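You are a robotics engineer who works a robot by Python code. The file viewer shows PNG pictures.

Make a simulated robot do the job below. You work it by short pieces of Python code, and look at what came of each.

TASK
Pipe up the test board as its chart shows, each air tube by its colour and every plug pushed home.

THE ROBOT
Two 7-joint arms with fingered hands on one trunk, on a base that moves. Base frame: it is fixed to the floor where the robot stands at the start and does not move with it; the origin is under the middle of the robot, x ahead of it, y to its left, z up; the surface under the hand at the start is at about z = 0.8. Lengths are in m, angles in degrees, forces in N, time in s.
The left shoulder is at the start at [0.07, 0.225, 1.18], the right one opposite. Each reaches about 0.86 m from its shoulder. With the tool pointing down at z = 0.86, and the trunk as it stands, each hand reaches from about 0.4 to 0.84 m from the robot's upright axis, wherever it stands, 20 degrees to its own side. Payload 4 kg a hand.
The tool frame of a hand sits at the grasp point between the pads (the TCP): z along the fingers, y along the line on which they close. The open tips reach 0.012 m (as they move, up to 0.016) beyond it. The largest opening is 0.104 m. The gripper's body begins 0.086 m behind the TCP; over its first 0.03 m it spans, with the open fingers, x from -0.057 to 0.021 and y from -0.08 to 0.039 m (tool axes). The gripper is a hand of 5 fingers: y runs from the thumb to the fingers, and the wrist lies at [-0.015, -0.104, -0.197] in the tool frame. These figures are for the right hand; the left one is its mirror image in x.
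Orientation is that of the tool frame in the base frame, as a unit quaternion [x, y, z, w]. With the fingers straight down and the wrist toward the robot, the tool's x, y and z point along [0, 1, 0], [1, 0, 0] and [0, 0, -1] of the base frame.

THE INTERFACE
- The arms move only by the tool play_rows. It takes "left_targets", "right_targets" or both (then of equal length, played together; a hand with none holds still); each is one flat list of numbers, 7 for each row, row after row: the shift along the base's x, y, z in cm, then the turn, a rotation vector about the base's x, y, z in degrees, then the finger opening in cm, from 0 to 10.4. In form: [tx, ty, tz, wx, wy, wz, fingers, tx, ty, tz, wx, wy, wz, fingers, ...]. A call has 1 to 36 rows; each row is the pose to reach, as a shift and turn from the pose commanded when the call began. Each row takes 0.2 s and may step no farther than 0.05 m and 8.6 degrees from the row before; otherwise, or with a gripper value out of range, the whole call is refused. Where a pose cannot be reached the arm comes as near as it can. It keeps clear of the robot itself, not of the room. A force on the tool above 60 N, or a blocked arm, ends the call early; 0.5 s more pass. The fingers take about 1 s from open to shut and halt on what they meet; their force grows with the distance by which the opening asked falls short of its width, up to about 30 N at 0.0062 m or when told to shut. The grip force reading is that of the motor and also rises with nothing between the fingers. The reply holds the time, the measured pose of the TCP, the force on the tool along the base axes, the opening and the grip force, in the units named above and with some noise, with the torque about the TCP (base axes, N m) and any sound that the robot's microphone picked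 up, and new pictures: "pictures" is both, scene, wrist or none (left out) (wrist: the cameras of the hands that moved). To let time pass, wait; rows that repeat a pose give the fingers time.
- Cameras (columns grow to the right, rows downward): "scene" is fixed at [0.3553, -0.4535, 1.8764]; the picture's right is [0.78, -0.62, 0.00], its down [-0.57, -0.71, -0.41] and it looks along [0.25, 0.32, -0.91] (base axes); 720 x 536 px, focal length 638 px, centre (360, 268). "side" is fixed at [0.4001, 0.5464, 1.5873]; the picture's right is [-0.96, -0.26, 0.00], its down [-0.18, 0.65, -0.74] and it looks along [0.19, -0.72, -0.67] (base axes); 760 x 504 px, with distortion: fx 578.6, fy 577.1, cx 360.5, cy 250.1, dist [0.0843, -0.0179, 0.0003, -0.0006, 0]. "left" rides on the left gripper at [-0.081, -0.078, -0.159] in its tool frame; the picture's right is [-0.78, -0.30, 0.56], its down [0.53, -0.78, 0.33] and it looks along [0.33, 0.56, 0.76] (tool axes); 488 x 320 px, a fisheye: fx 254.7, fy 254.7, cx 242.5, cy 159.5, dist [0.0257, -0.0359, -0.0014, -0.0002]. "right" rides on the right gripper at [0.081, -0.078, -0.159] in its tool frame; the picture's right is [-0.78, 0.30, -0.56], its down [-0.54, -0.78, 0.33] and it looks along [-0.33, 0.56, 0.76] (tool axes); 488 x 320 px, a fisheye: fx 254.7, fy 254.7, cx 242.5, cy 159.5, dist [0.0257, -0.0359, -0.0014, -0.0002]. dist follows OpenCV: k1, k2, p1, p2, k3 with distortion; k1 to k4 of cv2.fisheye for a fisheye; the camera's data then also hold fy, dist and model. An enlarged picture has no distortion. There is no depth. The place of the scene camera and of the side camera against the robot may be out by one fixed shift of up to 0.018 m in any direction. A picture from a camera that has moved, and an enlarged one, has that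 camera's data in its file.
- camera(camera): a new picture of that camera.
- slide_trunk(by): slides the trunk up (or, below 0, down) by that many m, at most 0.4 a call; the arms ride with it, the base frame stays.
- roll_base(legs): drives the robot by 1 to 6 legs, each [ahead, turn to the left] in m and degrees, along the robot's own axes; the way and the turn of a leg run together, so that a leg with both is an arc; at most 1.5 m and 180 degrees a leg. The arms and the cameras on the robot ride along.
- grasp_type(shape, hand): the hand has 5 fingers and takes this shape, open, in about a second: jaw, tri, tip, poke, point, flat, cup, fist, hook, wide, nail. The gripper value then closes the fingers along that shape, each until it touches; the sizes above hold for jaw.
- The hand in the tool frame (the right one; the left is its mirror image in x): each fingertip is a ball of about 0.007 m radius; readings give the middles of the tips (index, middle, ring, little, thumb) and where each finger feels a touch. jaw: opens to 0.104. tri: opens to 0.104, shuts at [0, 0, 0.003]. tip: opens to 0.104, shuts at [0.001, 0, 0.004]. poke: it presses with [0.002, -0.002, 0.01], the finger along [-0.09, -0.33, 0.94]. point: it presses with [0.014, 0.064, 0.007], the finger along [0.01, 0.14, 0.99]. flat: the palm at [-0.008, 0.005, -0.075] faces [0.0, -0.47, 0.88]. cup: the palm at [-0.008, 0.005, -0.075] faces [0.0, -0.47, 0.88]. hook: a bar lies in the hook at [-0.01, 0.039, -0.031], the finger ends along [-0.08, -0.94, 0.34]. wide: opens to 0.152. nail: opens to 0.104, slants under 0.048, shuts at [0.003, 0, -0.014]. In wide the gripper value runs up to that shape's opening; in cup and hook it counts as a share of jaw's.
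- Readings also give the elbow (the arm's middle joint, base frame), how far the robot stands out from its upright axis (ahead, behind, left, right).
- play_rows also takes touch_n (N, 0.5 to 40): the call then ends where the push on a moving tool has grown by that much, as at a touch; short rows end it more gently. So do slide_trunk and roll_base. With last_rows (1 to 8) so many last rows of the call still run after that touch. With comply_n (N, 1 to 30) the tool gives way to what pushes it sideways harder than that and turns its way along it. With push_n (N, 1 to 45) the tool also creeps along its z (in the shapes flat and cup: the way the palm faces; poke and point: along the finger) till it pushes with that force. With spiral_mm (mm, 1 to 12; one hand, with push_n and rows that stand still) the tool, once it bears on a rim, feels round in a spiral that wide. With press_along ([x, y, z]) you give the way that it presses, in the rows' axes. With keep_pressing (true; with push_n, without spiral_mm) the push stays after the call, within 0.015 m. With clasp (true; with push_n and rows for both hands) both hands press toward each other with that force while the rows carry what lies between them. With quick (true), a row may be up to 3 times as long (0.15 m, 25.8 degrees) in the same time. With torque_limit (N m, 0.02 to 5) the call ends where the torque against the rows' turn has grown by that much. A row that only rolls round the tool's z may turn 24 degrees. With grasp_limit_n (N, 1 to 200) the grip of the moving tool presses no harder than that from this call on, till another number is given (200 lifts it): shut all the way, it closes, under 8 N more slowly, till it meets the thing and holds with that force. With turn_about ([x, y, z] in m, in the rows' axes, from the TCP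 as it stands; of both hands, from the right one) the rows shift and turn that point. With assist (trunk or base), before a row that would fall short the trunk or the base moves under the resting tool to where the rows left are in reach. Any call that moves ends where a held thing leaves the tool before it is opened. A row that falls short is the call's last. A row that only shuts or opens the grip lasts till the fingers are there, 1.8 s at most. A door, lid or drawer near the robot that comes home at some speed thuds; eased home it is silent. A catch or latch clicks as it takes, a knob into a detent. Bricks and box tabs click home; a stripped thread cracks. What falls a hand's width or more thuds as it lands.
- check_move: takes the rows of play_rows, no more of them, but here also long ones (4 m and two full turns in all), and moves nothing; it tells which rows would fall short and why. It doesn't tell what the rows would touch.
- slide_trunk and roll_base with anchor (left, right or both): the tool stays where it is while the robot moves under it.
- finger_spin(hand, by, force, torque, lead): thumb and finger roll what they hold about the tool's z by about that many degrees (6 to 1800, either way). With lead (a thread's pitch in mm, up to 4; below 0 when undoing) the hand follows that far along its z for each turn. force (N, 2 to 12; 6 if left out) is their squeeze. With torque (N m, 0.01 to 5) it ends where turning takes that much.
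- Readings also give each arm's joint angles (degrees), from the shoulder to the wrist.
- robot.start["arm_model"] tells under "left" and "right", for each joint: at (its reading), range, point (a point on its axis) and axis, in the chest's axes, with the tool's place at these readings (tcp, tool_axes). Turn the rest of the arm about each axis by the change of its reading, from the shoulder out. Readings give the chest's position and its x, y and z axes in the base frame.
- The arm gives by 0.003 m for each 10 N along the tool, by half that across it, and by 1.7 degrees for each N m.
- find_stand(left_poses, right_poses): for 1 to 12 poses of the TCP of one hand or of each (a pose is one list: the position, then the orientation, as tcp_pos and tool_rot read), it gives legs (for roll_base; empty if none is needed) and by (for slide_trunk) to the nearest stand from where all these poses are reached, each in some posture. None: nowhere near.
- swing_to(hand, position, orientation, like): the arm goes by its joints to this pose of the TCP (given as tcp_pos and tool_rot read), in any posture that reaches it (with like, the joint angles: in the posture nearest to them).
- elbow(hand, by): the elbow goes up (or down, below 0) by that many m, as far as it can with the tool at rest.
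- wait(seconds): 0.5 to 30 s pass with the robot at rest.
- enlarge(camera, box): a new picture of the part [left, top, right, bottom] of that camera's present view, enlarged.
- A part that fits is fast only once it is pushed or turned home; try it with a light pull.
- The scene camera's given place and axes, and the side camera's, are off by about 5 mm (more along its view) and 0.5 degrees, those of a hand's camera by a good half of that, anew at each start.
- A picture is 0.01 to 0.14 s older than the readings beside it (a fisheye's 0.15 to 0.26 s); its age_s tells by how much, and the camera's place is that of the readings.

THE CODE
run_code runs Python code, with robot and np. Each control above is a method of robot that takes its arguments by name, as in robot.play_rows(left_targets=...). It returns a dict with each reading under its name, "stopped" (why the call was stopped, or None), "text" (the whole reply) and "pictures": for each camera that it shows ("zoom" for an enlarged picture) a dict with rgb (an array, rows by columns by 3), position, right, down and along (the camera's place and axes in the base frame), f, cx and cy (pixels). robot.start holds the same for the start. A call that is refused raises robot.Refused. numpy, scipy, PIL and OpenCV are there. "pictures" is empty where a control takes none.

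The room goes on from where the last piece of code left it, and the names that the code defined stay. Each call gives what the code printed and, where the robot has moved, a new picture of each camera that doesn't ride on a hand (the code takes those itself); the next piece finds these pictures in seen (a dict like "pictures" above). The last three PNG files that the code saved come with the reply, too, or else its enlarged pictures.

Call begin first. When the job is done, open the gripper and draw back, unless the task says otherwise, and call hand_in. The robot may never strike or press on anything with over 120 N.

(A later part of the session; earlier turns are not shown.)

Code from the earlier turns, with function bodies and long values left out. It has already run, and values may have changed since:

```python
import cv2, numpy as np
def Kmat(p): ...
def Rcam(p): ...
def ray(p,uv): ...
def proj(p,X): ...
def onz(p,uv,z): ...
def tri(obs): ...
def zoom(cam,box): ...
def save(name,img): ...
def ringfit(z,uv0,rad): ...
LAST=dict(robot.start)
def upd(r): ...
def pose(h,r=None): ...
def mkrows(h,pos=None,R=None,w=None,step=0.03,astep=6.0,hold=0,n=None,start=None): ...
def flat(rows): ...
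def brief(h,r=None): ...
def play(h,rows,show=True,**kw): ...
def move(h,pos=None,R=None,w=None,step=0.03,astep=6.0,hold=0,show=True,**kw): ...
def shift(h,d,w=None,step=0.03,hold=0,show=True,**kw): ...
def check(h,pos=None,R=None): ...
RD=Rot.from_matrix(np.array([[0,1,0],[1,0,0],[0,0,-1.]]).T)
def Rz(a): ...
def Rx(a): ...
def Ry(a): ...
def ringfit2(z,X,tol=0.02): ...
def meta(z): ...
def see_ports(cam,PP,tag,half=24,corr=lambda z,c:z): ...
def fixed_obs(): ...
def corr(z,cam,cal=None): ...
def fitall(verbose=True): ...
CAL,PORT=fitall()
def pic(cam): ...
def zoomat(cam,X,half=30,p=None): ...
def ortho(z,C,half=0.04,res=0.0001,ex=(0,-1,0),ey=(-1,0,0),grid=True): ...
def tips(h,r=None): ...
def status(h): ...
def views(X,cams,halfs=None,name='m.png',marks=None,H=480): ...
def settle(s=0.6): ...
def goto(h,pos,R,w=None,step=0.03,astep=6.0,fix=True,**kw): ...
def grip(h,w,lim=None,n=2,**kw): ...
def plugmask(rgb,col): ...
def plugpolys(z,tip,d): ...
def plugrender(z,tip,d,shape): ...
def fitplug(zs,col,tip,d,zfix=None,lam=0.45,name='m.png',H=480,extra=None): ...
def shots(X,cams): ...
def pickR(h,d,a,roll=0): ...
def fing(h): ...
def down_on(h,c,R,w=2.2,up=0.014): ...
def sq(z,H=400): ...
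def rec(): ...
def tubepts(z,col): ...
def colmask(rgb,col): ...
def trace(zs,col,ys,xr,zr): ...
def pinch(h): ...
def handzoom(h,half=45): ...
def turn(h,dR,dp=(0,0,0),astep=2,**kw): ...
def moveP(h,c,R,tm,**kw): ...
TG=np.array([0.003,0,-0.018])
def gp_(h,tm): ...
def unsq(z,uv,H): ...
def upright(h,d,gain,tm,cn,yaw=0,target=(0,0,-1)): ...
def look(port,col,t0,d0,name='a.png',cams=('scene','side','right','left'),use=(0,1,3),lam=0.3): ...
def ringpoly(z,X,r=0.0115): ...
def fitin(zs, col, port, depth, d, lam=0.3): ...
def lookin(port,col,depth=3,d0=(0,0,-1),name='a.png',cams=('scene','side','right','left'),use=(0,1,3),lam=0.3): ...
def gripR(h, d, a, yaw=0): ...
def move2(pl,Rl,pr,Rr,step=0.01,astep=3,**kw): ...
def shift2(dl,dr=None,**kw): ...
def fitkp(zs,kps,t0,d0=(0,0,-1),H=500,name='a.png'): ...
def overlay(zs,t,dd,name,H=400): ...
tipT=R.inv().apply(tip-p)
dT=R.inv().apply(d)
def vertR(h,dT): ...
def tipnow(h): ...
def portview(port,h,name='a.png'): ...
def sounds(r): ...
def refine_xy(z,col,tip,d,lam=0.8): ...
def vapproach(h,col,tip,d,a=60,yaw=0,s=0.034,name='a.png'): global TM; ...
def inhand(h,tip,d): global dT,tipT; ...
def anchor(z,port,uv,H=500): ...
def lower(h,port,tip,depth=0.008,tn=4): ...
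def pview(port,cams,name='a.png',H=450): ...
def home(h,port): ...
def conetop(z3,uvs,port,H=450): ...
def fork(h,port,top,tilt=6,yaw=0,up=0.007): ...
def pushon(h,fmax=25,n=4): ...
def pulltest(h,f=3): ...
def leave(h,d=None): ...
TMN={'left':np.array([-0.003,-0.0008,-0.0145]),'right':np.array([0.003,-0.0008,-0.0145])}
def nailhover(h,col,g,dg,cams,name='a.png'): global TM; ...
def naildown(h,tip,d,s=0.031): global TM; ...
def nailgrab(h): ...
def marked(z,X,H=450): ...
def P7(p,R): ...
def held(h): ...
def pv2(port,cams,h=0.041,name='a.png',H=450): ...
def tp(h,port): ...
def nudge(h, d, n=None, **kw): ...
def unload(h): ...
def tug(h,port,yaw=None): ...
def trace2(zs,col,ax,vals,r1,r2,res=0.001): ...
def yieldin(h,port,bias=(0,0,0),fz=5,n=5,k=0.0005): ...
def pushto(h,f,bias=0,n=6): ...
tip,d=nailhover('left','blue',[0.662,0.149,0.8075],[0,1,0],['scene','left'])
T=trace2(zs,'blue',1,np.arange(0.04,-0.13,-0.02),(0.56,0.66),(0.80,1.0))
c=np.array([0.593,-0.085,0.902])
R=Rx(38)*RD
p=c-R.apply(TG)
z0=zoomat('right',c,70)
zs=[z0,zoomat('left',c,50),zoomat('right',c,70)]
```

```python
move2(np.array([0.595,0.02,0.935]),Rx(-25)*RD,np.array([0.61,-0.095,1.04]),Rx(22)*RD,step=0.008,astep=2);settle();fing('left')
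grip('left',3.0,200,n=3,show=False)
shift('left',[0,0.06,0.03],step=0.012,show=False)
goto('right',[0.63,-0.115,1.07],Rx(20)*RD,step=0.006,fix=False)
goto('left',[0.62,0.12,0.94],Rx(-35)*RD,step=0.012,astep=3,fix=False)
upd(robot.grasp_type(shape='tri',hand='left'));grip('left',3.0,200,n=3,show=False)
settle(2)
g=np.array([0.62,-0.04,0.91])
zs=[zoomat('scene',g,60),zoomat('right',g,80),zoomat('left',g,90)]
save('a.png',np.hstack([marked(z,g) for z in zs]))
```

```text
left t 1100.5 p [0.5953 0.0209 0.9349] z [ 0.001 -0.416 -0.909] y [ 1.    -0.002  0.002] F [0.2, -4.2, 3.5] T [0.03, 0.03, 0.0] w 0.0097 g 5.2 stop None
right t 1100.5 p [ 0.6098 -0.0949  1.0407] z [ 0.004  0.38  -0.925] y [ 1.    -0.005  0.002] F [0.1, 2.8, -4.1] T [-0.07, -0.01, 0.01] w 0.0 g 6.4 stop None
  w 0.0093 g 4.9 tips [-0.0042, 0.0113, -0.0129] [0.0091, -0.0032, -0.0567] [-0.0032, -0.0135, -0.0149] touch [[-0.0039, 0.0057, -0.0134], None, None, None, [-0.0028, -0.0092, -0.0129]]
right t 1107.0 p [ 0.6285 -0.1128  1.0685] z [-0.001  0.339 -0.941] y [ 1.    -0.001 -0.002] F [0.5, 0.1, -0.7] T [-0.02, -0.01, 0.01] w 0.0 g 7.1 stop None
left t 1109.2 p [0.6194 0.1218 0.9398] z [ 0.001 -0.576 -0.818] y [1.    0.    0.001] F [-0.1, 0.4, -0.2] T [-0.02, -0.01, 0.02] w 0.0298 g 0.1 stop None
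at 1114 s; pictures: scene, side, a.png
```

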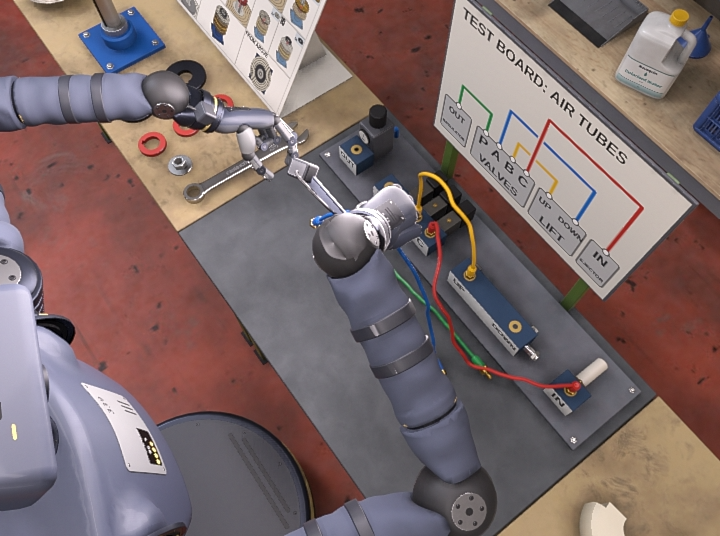

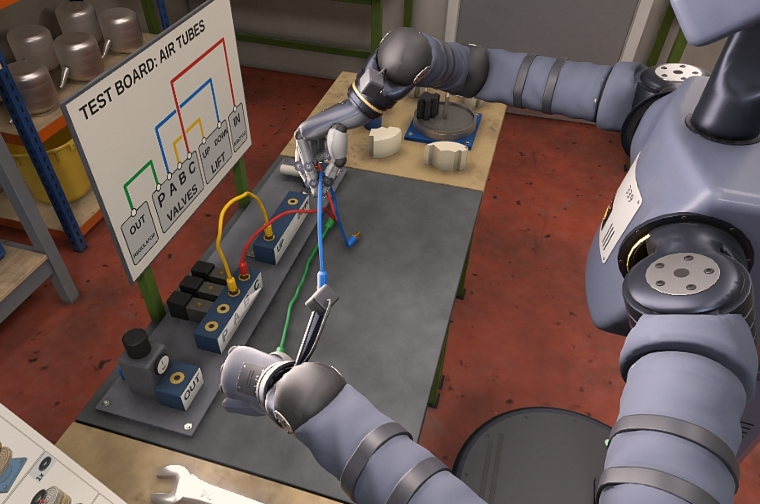

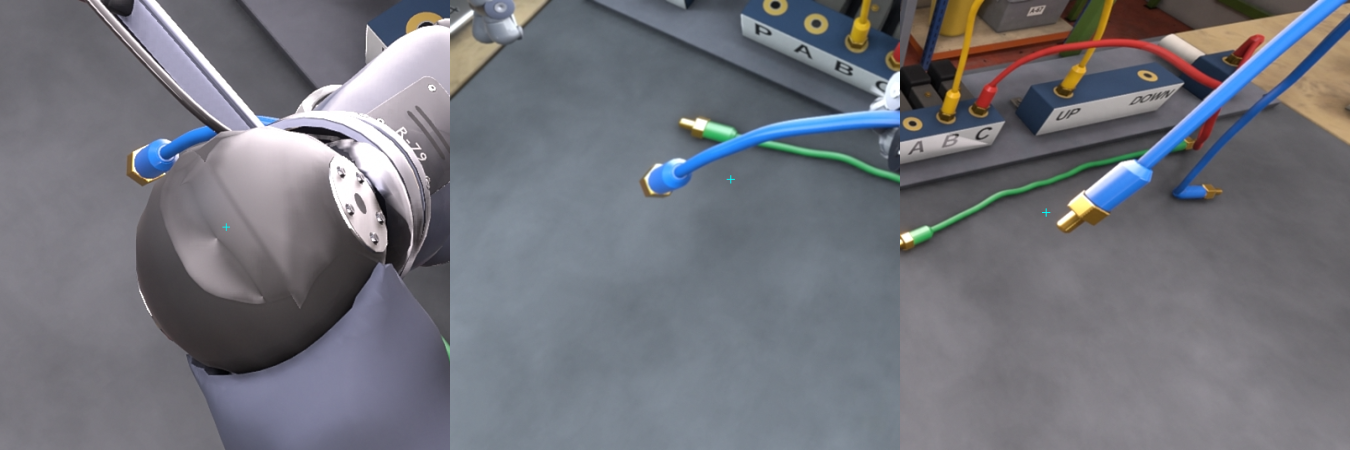

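```python
X,e=tri([(zs[0],unsq(zs[0],(154,159),450)),(zs[1],unsq(zs[1],(217,176),450)),(zs[2],unsq(zs[2],(222,184),450))]);print(X,e)
zs=shots(X,['scene','right','left'])
tip,d=fitplug(zs,'blue',X+[0,0.008,-0.027],[0,0.3,-1],lam=0.8,H=450)
```

```text
[ 0.5974 -0.0235  0.978 ] [0.2, 0.3, 0.1]
plug tip [ 0.5955 -0.0105  0.9453] dir [-0.084  0.405 -0.911] score 306
at 1114 s; pictures: m.png
```

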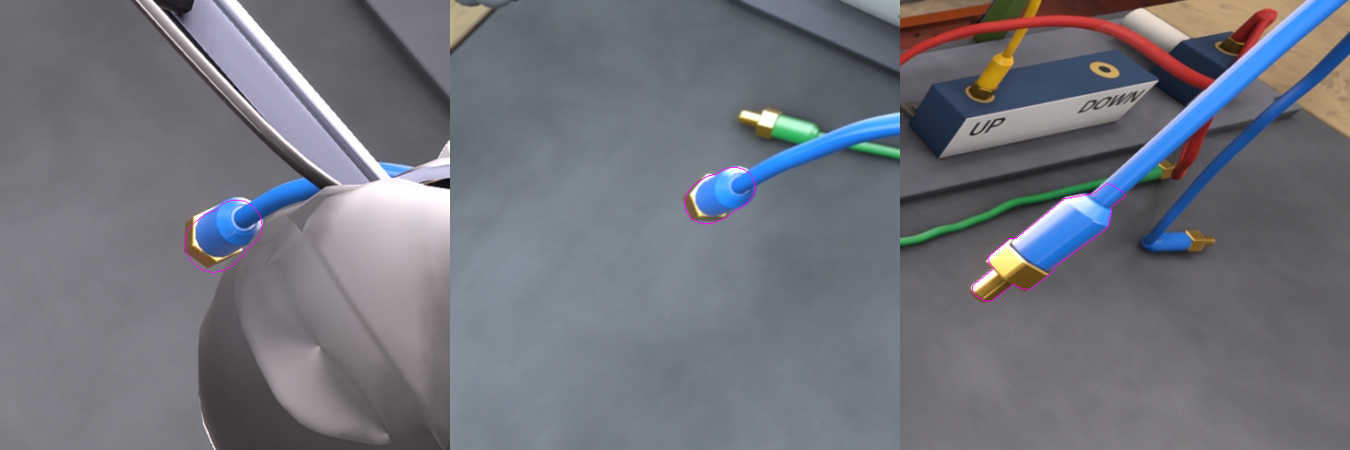

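```python
t3=vapproach('left','blue',tip,d,a=64,yaw=0);print(t3)
settle(1);c=pinch('left')
zs=[zoomat('left',c,45),zoomat('right',c,25),zoomat('side',c,20)]
save('b.png',np.hstack([marked(z,[c]+list(tips('left')[[0,1,4]]),500) for z in zs]));print(c)
```

```text
every row is in reach
left t 1116.8 p [0.6015 0.0119 0.9968] z [-0.08  -0.042 -0.996] y [ 0.997  0.02  -0.081] F [-0.1, 0.0, 0.4] T [0.0, 0.02, 0.02] w 0.0294 g 0.1 stop None
left t 1120.1 p [ 0.5998 -0.0173  0.9847] z [-0.08  -0.036 -0.996] y [ 0.997  0.016 -0.081] F [0.1, -0.5, -0.1] T [-0.01, 0.02, 0.03] w 0.0294 g 0.0 stop None
  hand-camera shift mm [ 0.4 -0.3]
  hand-camera shift mm [0.2 1.6]
  left over mm [1.2 0.5 0.7]
[ 0.5961 -0.0092  0.9453]
[ 0.6012 -0.023   0.9758]
at 1125 s; pictures: scene, side, a.png, b.png
```

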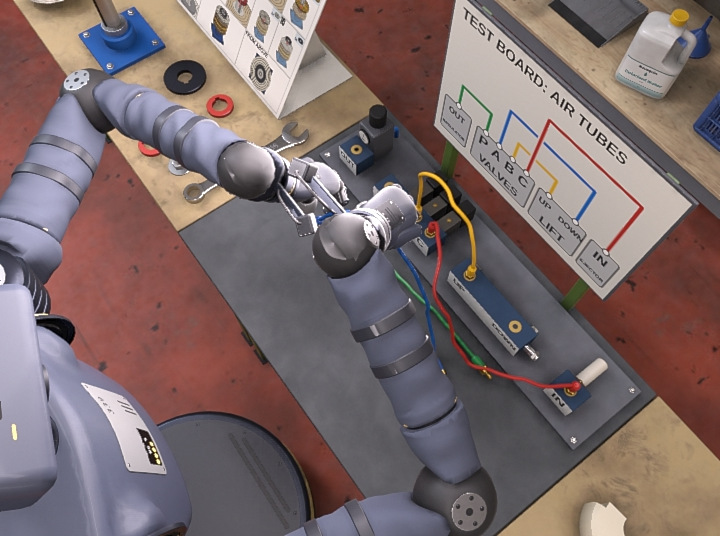

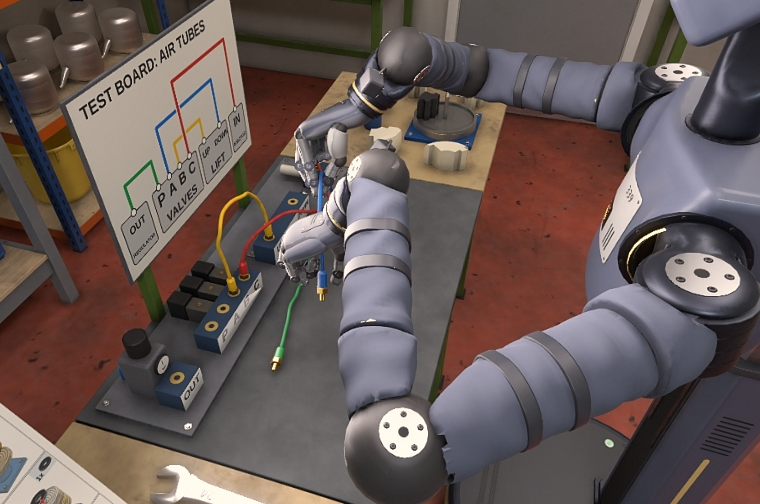

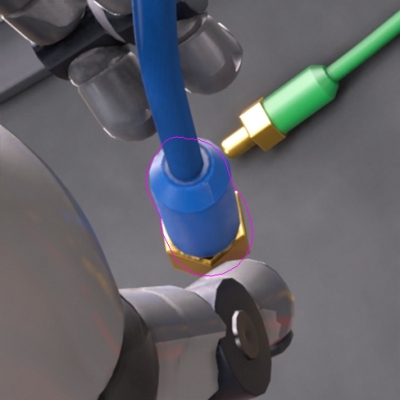

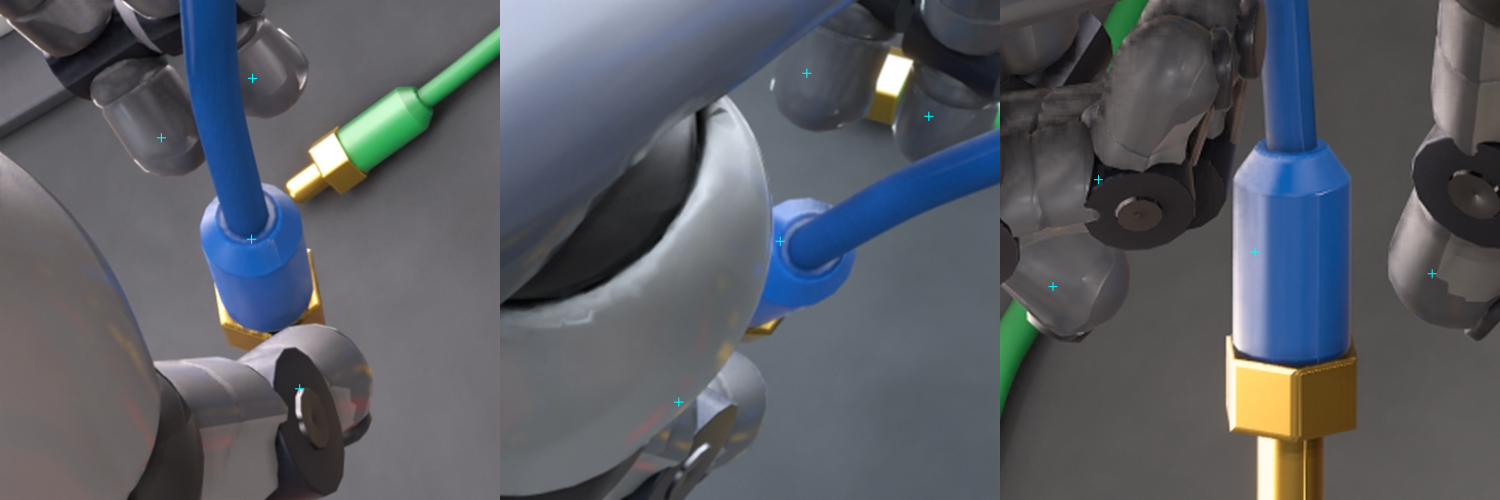

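```python
tip,d=fitkp(zs,[(0,47,(247,213)),(0,22,(268,292)),(1,47,(308,243)),(2,47,(280,149)),(2,22,(279,352)),(2,13,(280,430))],t3,d0=d)
e=tip-d*0.034-pinch('left');print(e*1000)
if np.linalg.norm(e)<0.007:
    nudge('left',e)
    grip('left',0,5,n=3,show=False);settle();fing('left');grip('left',0,12,n=2,show=False);settle();fing('left')
    c=pinch('left');zs=[zoomat('left',c,45),zoomat('side',c,22),zoomat('right',c,25)]
    save('b.png',np.hstack([sq(z,450) for z in zs]))
```

```text
tip [ 0.5938 -0.007   0.9459] dir [-0.136  0.474 -0.87 ] res [ 0.5  0.4 -0.3 -0.  -0.   0.1 -0.6  0.3  0.   0.1  0.1 -0.7]
[-2.8234 -0.0577 -0.2563]
[ 0.5993 -0.0239  0.9789] [0.19, 0.06, 0.16] [] 
  w 0.005 g 4.9 tips [-0.0081, 0.0075, 0.0053] [0.0077, 0.0118, 0.0039] [0.0001, -0.0134, 0.0033] touch [[-0.0048, 0.0049, 0.0026], [0.0072, 0.007, 0.0049], None, None, [0.0014, -0.0072, 0.0032]]
  w 0.0052 g 11.7 tips [-0.0094, 0.0083, 0.0036] [0.009, 0.0124, 0.0036] [0.0001, -0.0113, 0.0033] touch [[-0.0061, 0.0052, 0.0019], [0.0077, 0.0074, 0.0052], None, None, [0.0011, -0.0069, 0.0028]]
at 1130 s; pictures: scene, side, a.png, b.png
```

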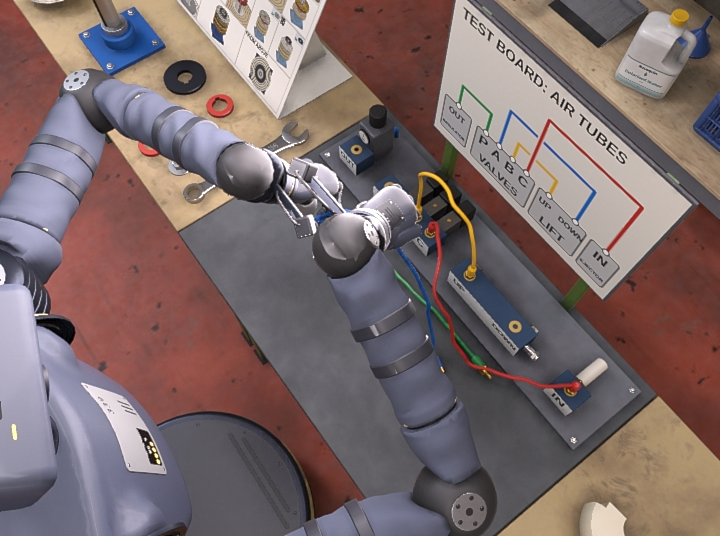

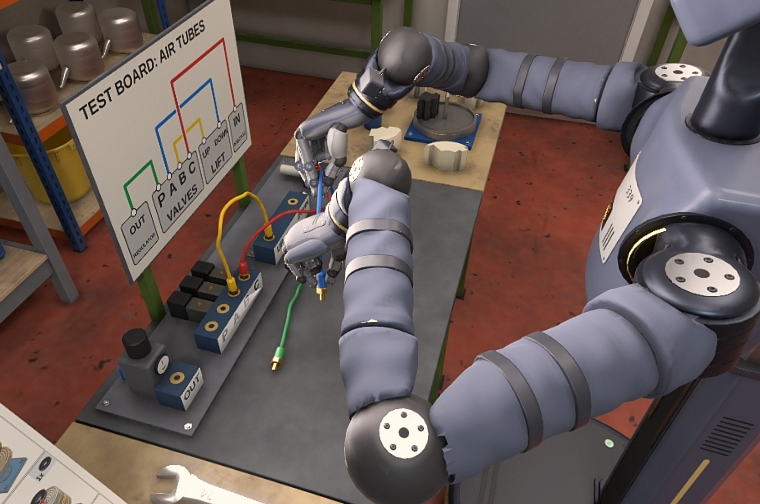

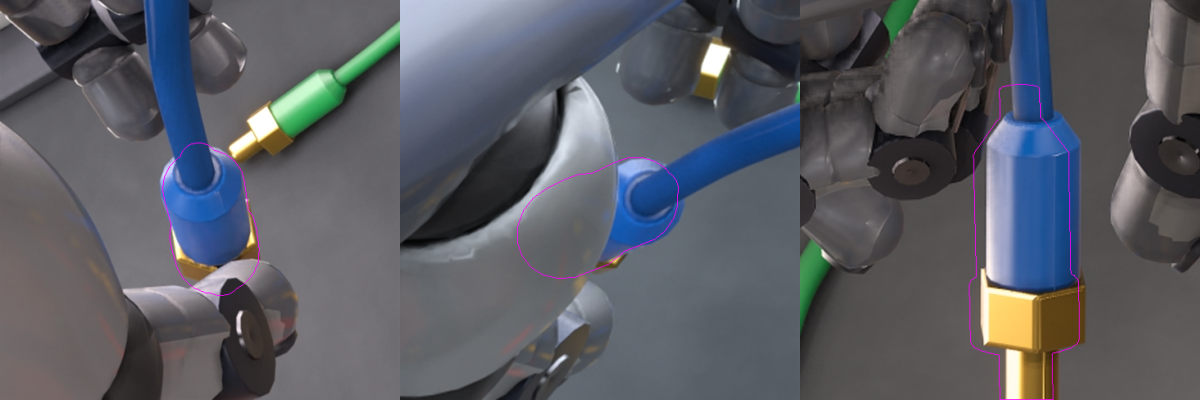

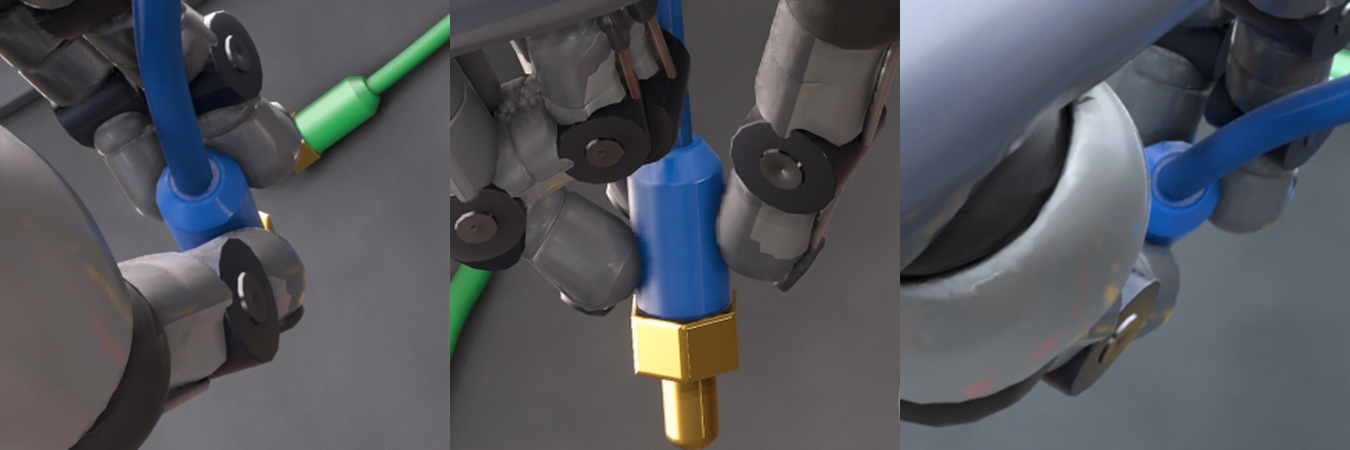

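```python
r=move2(np.array([0.715,-0.028,0.925]),Rx(-24)*RD,np.array([0.705,-0.122,0.968]),Rx(45)*RD,step=0.006,astep=1.5,touch_n=5);settle(1);fing('left')
c=pinch('left')+[0,0,-0.012]
zs=[zoomat('scene',c,22),zoomat('side',c,20),zoomat('right',c,30)]
save('a.png',np.hstack([sq(z,500) for z in zs]))
```

```text
left t 1136.1 p [ 0.7141 -0.0265  0.9242] z [ 0.005 -0.409 -0.912] y [ 1.    -0.003  0.006] F [0.1, -1.2, 0.2] T [-0.01, -0.01, 0.0] w 0.0051 g 11.7 stop None
right t 1136.1 p [ 0.7041 -0.123   0.9694] z [-0.001  0.705 -0.71 ] y [1.    0.005 0.003] F [-0.7, 0.2, 0.3] T [0.04, 0.0, -0.03] w 0.0 g 7.5 stop None
  w 0.005 g 11.9 tips [-0.0088, 0.0073, 0.0043] [0.0088, 0.011, 0.0039] [-0.001, -0.011, 0.0028] touch [[-0.0059, 0.0045, 0.0034], [0.0085, 0.0068, 0.0046], None, None, [0.0004, -0.0067, 0.0034]]
at 1137 s; pictures: scene, side, a.png
```

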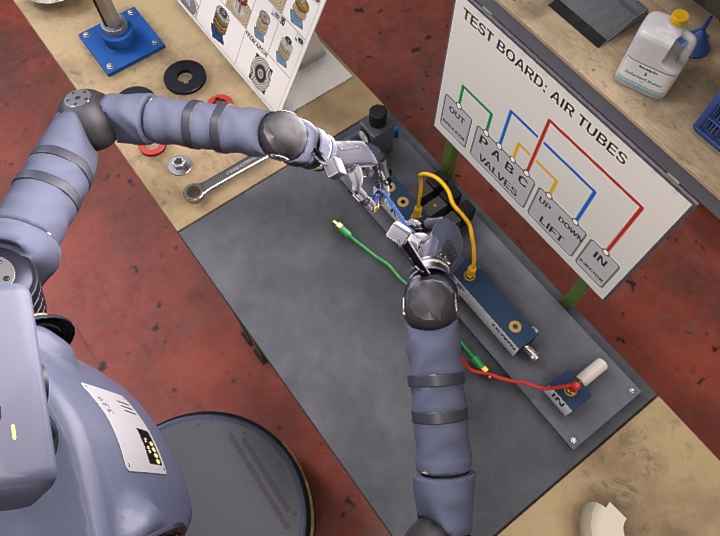

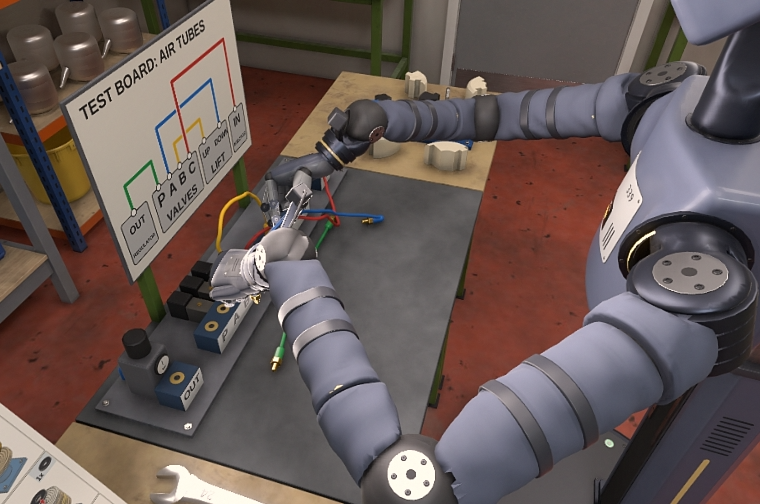

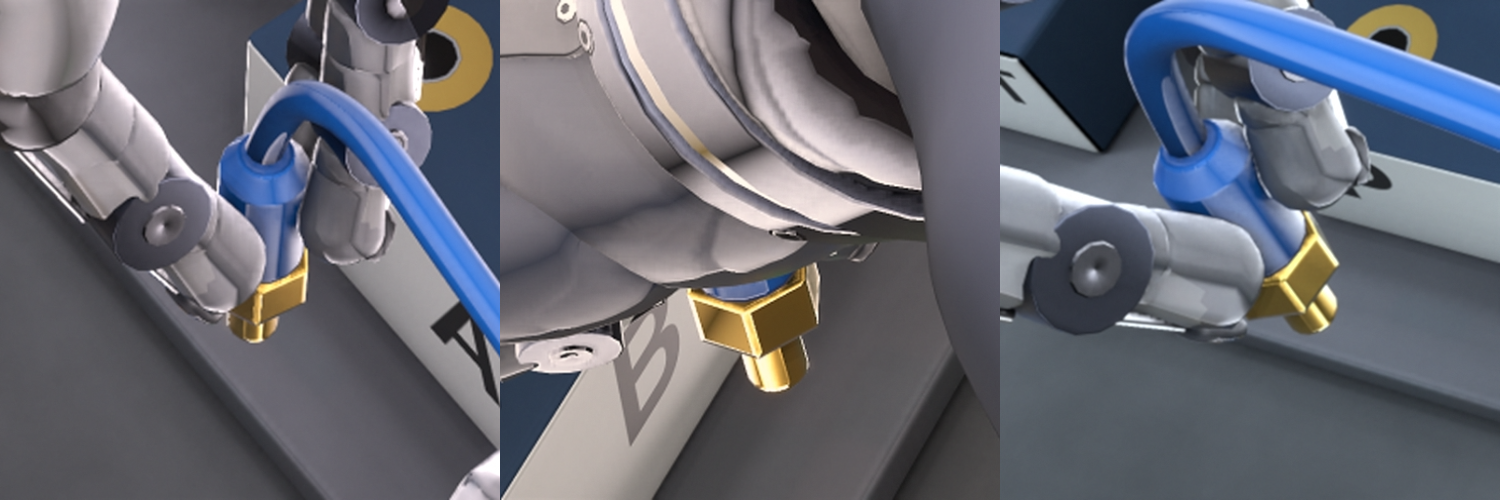

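```python
tip,d=fitkp(zs,[(0,0,(252,323)),(0,47,(266,152)),(1,0,(279,371)),(2,0,(314,314)),(2,47,(190,147))],c,name='b.png')
inhand('left',tip,d);RI=vertR('left',dT);print(RI.apply([0,0,1]),RI.apply([0,1,0]))
if d[2]<-0.95:
    r=move2(PORT['A']+[0,0,0.022]-RI.apply(tipT),RI,np.array([0.735,-0.118,0.955]),Rx(48)*RD,step=0.004,astep=1.5,touch_n=5);settle();fing('left');print(LAST['left_mean force'],LAST['right_mean force'])
    if not r['stopped']:
        goto('left',PORT['A']+[0,0,0.008]-RI.apply(tipT),RI,step=0.003,touch_n=5);fing('left');print(LAST['left_mean force'])
c=PORT['A']+[0,0,0.022]
zs=[zoomat('scene',c,22),zoomat('side',c,20),zoomat('right',c,30)]
save('a.png',np.hstack([sq(z,500) for z in zs]))
```

```text
tip [ 0.7132 -0.028   0.8887] dir [-0.057 -0.023 -0.998] res [-0.8  0.2 -0.9  0.7  0.1 -0.   0.5 -0.6  0.3 -1. ]
in tool [ 0.0136 -0.0016  0.0331] [ 0.387 -0.063  0.92 ]
[ 0.057  -0.3884 -0.9197] [ 0.998  -0.0038  0.0634]
left t 1141.4 p [ 0.7818 -0.0319  0.9074] z [ 0.061 -0.387 -0.92 ] y [0.998 0.004 0.064] F [0.0, 0.2, 0.0] T [0.0, 0.0, 0.01] w 0.0044 g 12.2 stop None
right t 1141.4 p [ 0.7349 -0.1163  0.955 ] z [ 0.005  0.742 -0.67 ] y [ 1.    -0.006  0.   ] F [0.2, 0.1, 1.0] T [-0.03, 0.02, -0.03] w 0.0 g 7.1 stop None
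  w 0.0044 g 12.2 tips [-0.0074, 0.0079, 0.0038] [0.0088, 0.011, 0.0039] [0.0, -0.0121, 0.0028] touch [[-0.0047, 0.0036, 0.003], [0.0085, 0.007, 0.004], None, None, [0.0022, -0.0073, 0.0038]]
[-0.34, 0.09, 0.2] [-0.03, 0.12, -0.23]
left t 1145.3 p [ 0.7804 -0.0315  0.8925] z [ 0.052 -0.391 -0.919] y [ 0.998 -0.007  0.059] F [-1.0, -1.1, 1.1] T [0.03, -0.02, 0.01] w 0.0044 g 11.7 stop None
  w 0.0044 g 11.7 tips [-0.0074, 0.0079, 0.0038] [0.0088, 0.011, 0.0039] [0.0, -0.0121, 0.0028] touch [[-0.0044, 0.0024, 0.0028], [0.0079, 0.0064, 0.0038], None, None, [0.002, -0.0068, 0.0033]]
[-0.67, -1.51, 0.48]
at 1145 s; pictures: scene, side, b.png, a.png
```

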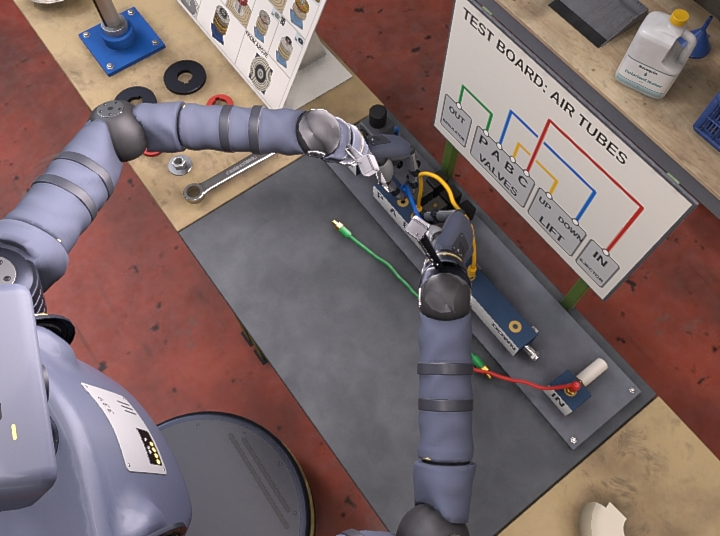

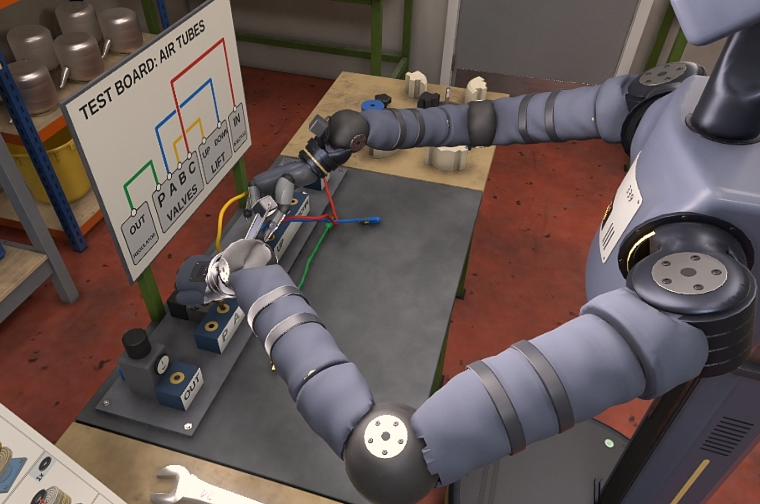

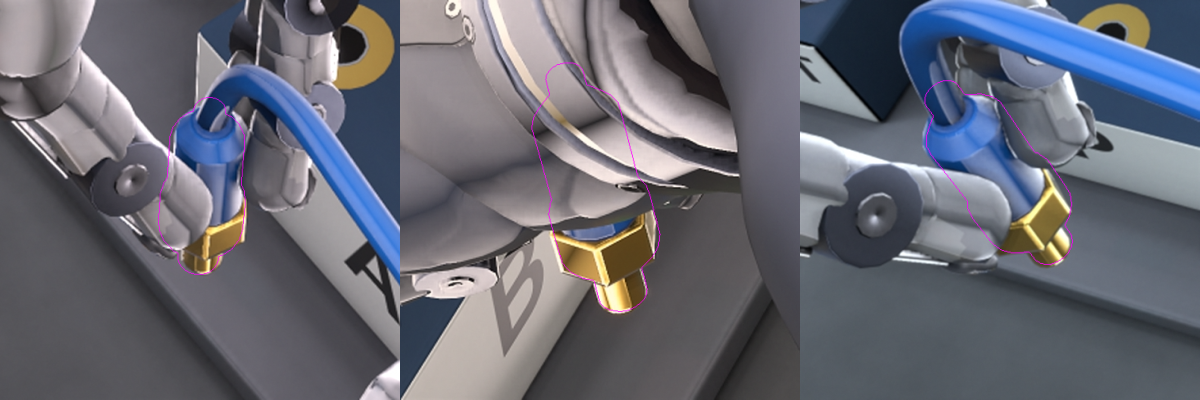

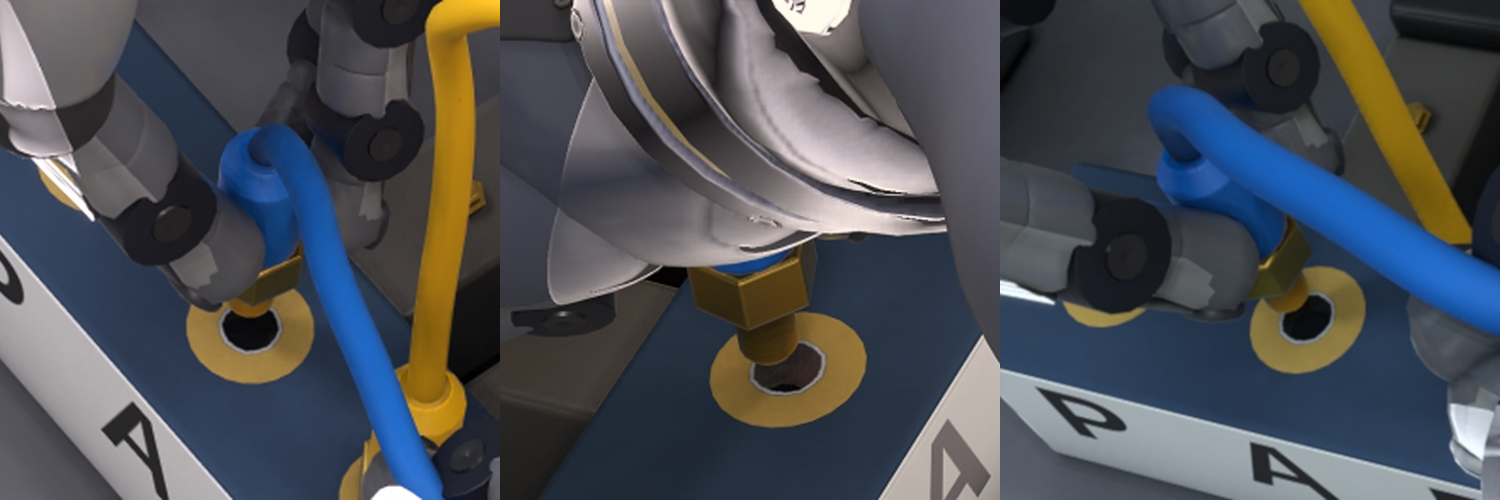

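```python
za=[anchor(zs[0],'A',(250,328)),anchor(zs[1],'A',(288,368)),anchor(zs[2],'A',(307,319))]
tip,d=fitkp(za,[(0,0,(249,298)),(0,47,(264,150)),(1,0,(271,344)),(2,0,(287,294)),(2,47,(190,150)),(1,22,(252,243))],c,name='b.png')
print((tip-PORT['A'])*1000);inhand('left',tip,d)
def align(h,port,tip,d,up=0.004):
    # turn about the tip till the plug is upright, and bring the tip over the hole
    inhand(h,tip,d);RI=vertR(h,dT)
    goto(h,PORT[port]+[0,0,up]-RI.apply(tipT),RI,step=0.002,astep=1,touch_n=4)
    print('tip-port',((tipnow(h)-PORT[port])*1000).round(1))
if np.linalg.norm((tip-PORT['A'])[:2])<0.004 and d[2]<-0.98:
    align('left','A',tip,d)
    r=lower('left','A',tipnow('left'),depth=0.008,tn=4)
z3=pv2('A',['scene','side','right'])
```

```text
anchor mm [0.1 0.1]
  anchor mm [ 0.1 -0.1]
  anchor mm [0.6 1.8]
tip [ 0.7827 -0.0292  0.8546] dir [ 0.018  0.013 -1.   ] res [-0.1  0.2 -0.1  0.4 -0.2  0.5  0.2  0.4 -0.4 -0.1 -0.7 -0.8]
[0.8206 1.878  5.9237]
in tool [0.017  0.     0.0341] [ 0.403 -0.041  0.914]
in tool [0.017  0.     0.0341] [ 0.403 -0.041  0.914]
left t 1147.7 p [ 0.7808 -0.0313  0.8918] z [ 0.031 -0.402 -0.915] y [ 0.999 -0.004  0.036] F [-0.7, 0.1, 0.9] T [0.03, 0.0, -0.02] w 0.0043 g 12.4 stop None
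tip-port [0.3 1.7 5.2]
left t 1151.5 p [ 0.7808 -0.034   0.884 ] z [ 0.037 -0.4   -0.916] y [ 0.999 -0.005  0.043] F [-1.3, 0.1, 1.1] T [0.01, -0.03, 0.0] w 0.0038 g 12.0 stop stopped in row 16 (left hand): the force on the tool changed by as much as was asked; the commanded pose now lies on the row's line, as far along as the tool got
  w 0.0038 g 12.1 tips [-0.0104, 0.0069, 0.0046] [0.008, 0.0111, 0.0044] [0.0, -0.0121, 0.0028] touch [[-0.0061, 0.0032, 0.0033], [0.0071, 0.0074, 0.0051], None, None, [0.0011, -0.0073, 0.0038]]
tip-port [-0.2 -0.7 -2.6] [-0.4, -0.87, 1.37] []
at 1152 s; pictures: scene, side, b.png, a.png
```

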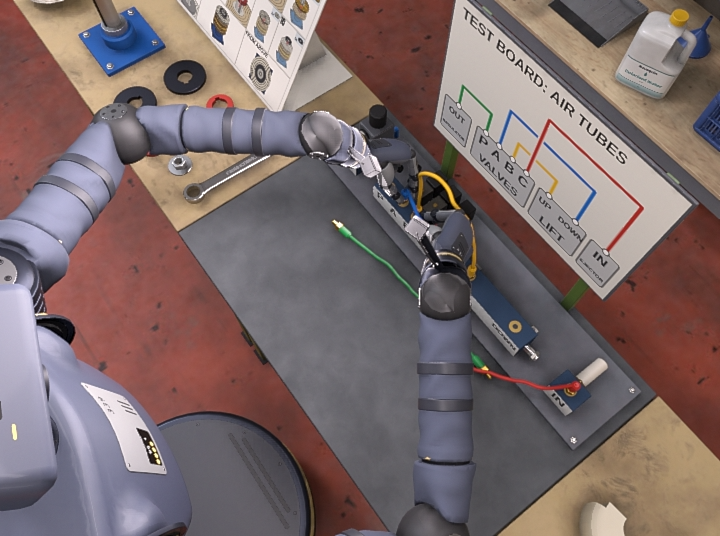

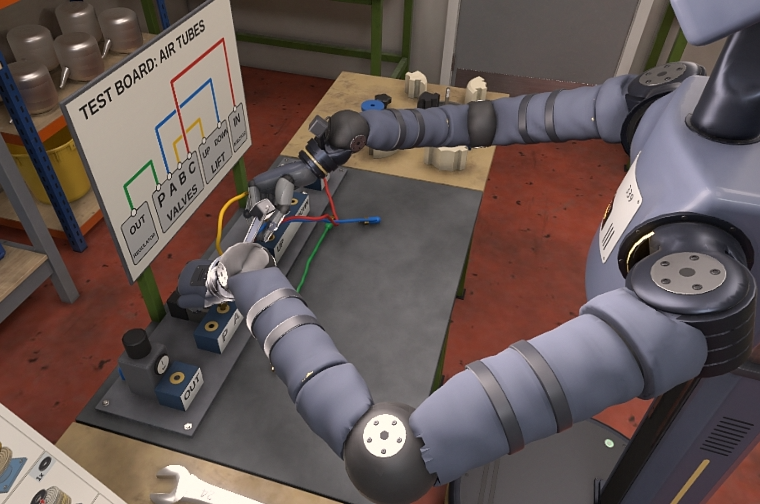

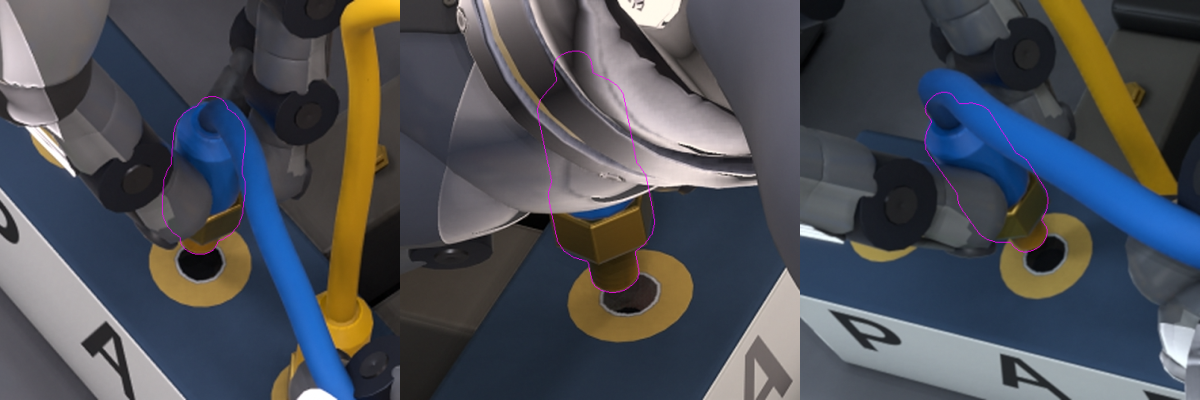

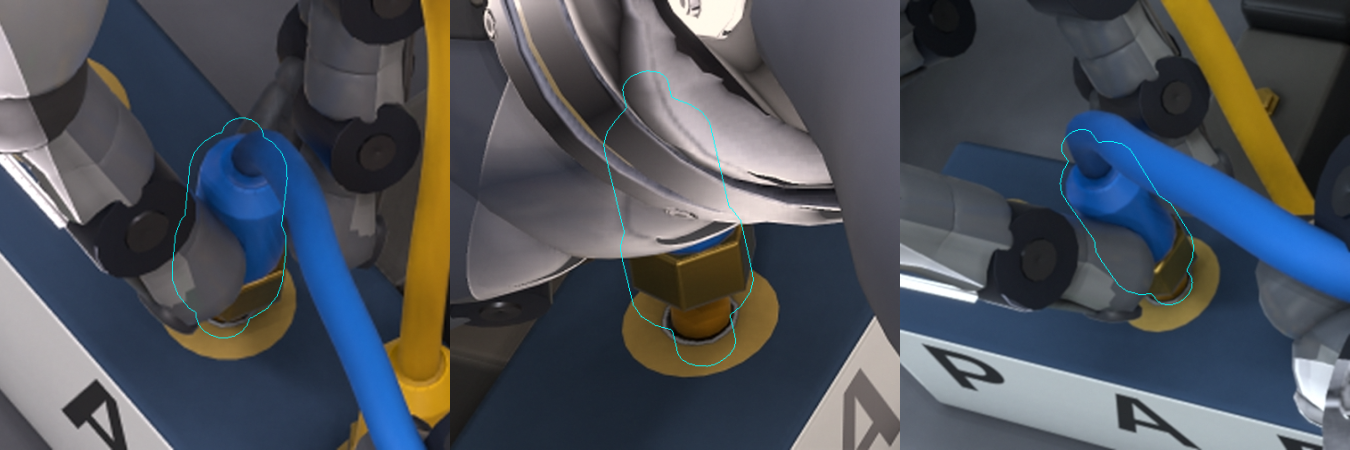

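```python
s=pushto('left',7,bias=0.5);fing('left')
yieldin('left','A',bias=(-0.5,-0.8,0.5),fz=7.5,n=4);fing('left');print(((tipnow('left')-PORT['A'])*1000).round(1))
z3=pv2('A',['scene','side','right'])
```

```text
[ 0.7796 -0.0336  0.881 ] [-0.65, -1.63, 5.73] [] 
[ 0.78   -0.0337  0.8807] [-0.93, -1.42, 6.26] [] 
  w 0.0043 g 11.8 tips [-0.0085, 0.007, 0.0041] [0.0084, 0.0105, 0.004] [-0.001, -0.0114, 0.0024] touch [[-0.0059, 0.0034, 0.0039], [0.0066, 0.0072, 0.0049], None, None, [0.0015, -0.0073, 0.0038]]
[ 0.7783 -0.0353  0.8816] [-0.2, -1.84, 6.65] [] 
[ 0.7781 -0.0355  0.8814] [-0.03, -1.82, 7.16] [] 
[ 0.7806 -0.0358  0.8814] [-1.1, -1.56, 7.37] [] 
[ 0.7802 -0.0361  0.8812] [-0.57, -0.96, 8.73] [] 
  w 0.0061 g 11.8 tips [-0.0085, 0.007, 0.0041] [0.0095, 0.0106, 0.003] [-0.0017, -0.012, 0.0033] touch [[-0.0065, 0.0041, 0.0013], [0.0091, 0.0064, 0.0044], None, None, [0.0009, -0.0071, 0.0018]]
[-0.2 -3.3 -5.4]
at 1159 s; pictures: scene, side, a.png
```

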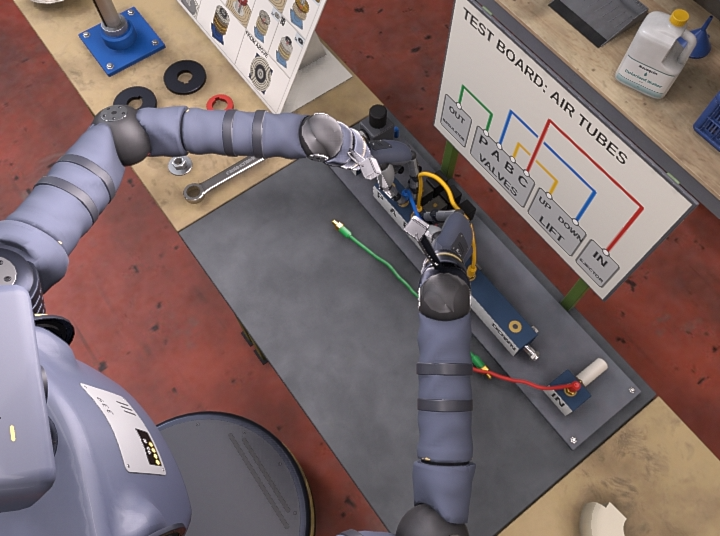

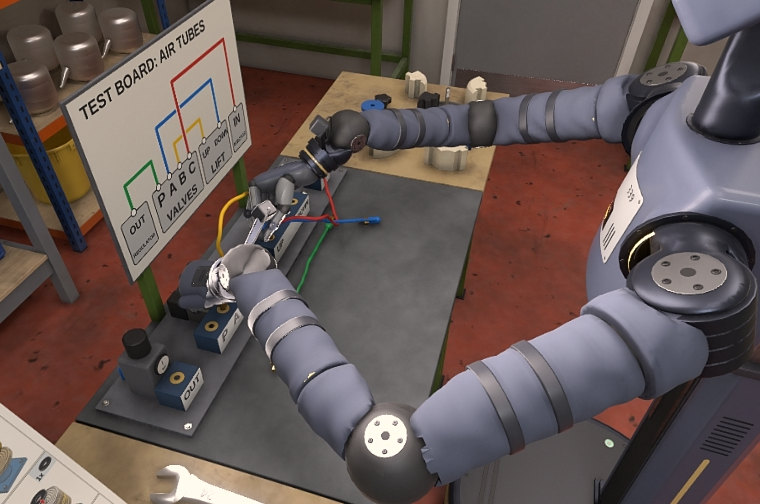

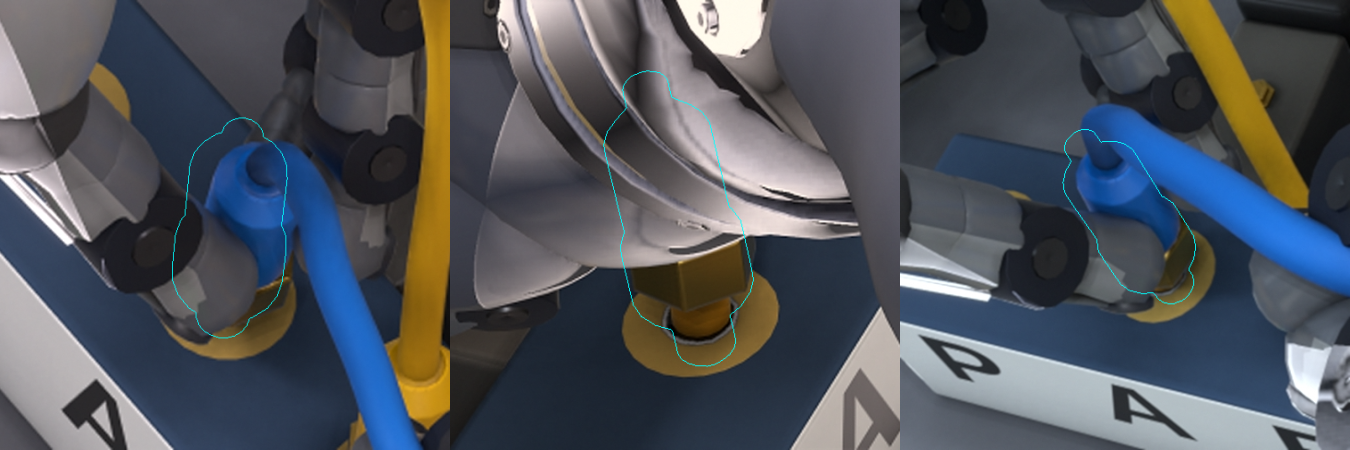

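```python
v=conetop(z3,[(0,(262,172)),(2,(203,163))],'A')
nudge('left',[0,0.002,0]);nudge('left',[0,0.002,0]);fing('left');print(((tipnow('left')-PORT['A'])*1000).round(1))
z3=pv2('A',['scene','side','right'])
```

```text
cone top mm [-2.8 -6.5 46.8] depth -0.3 lean [-0.059 -0.138  0.989] [0.7, 0.7]
[ 0.7797 -0.0343  0.879 ] [-1.45, -2.36, 6.05] [] 
[ 0.7792 -0.0329  0.8805] [-1.58, -4.39, 6.81] [] 
  w 0.0053 g 11.9 tips [-0.0085, 0.007, 0.0041] [0.0079, 0.012, 0.0042] [0.0001, -0.0116, 0.0023] touch [[-0.0058, 0.0045, 0.0032], [0.0066, 0.0077, 0.0042], None, None, [0.0015, -0.0074, 0.0021]]
[-1.2 -0.2 -6.2]
at 1162 s; pictures: scene, side, a.png
```

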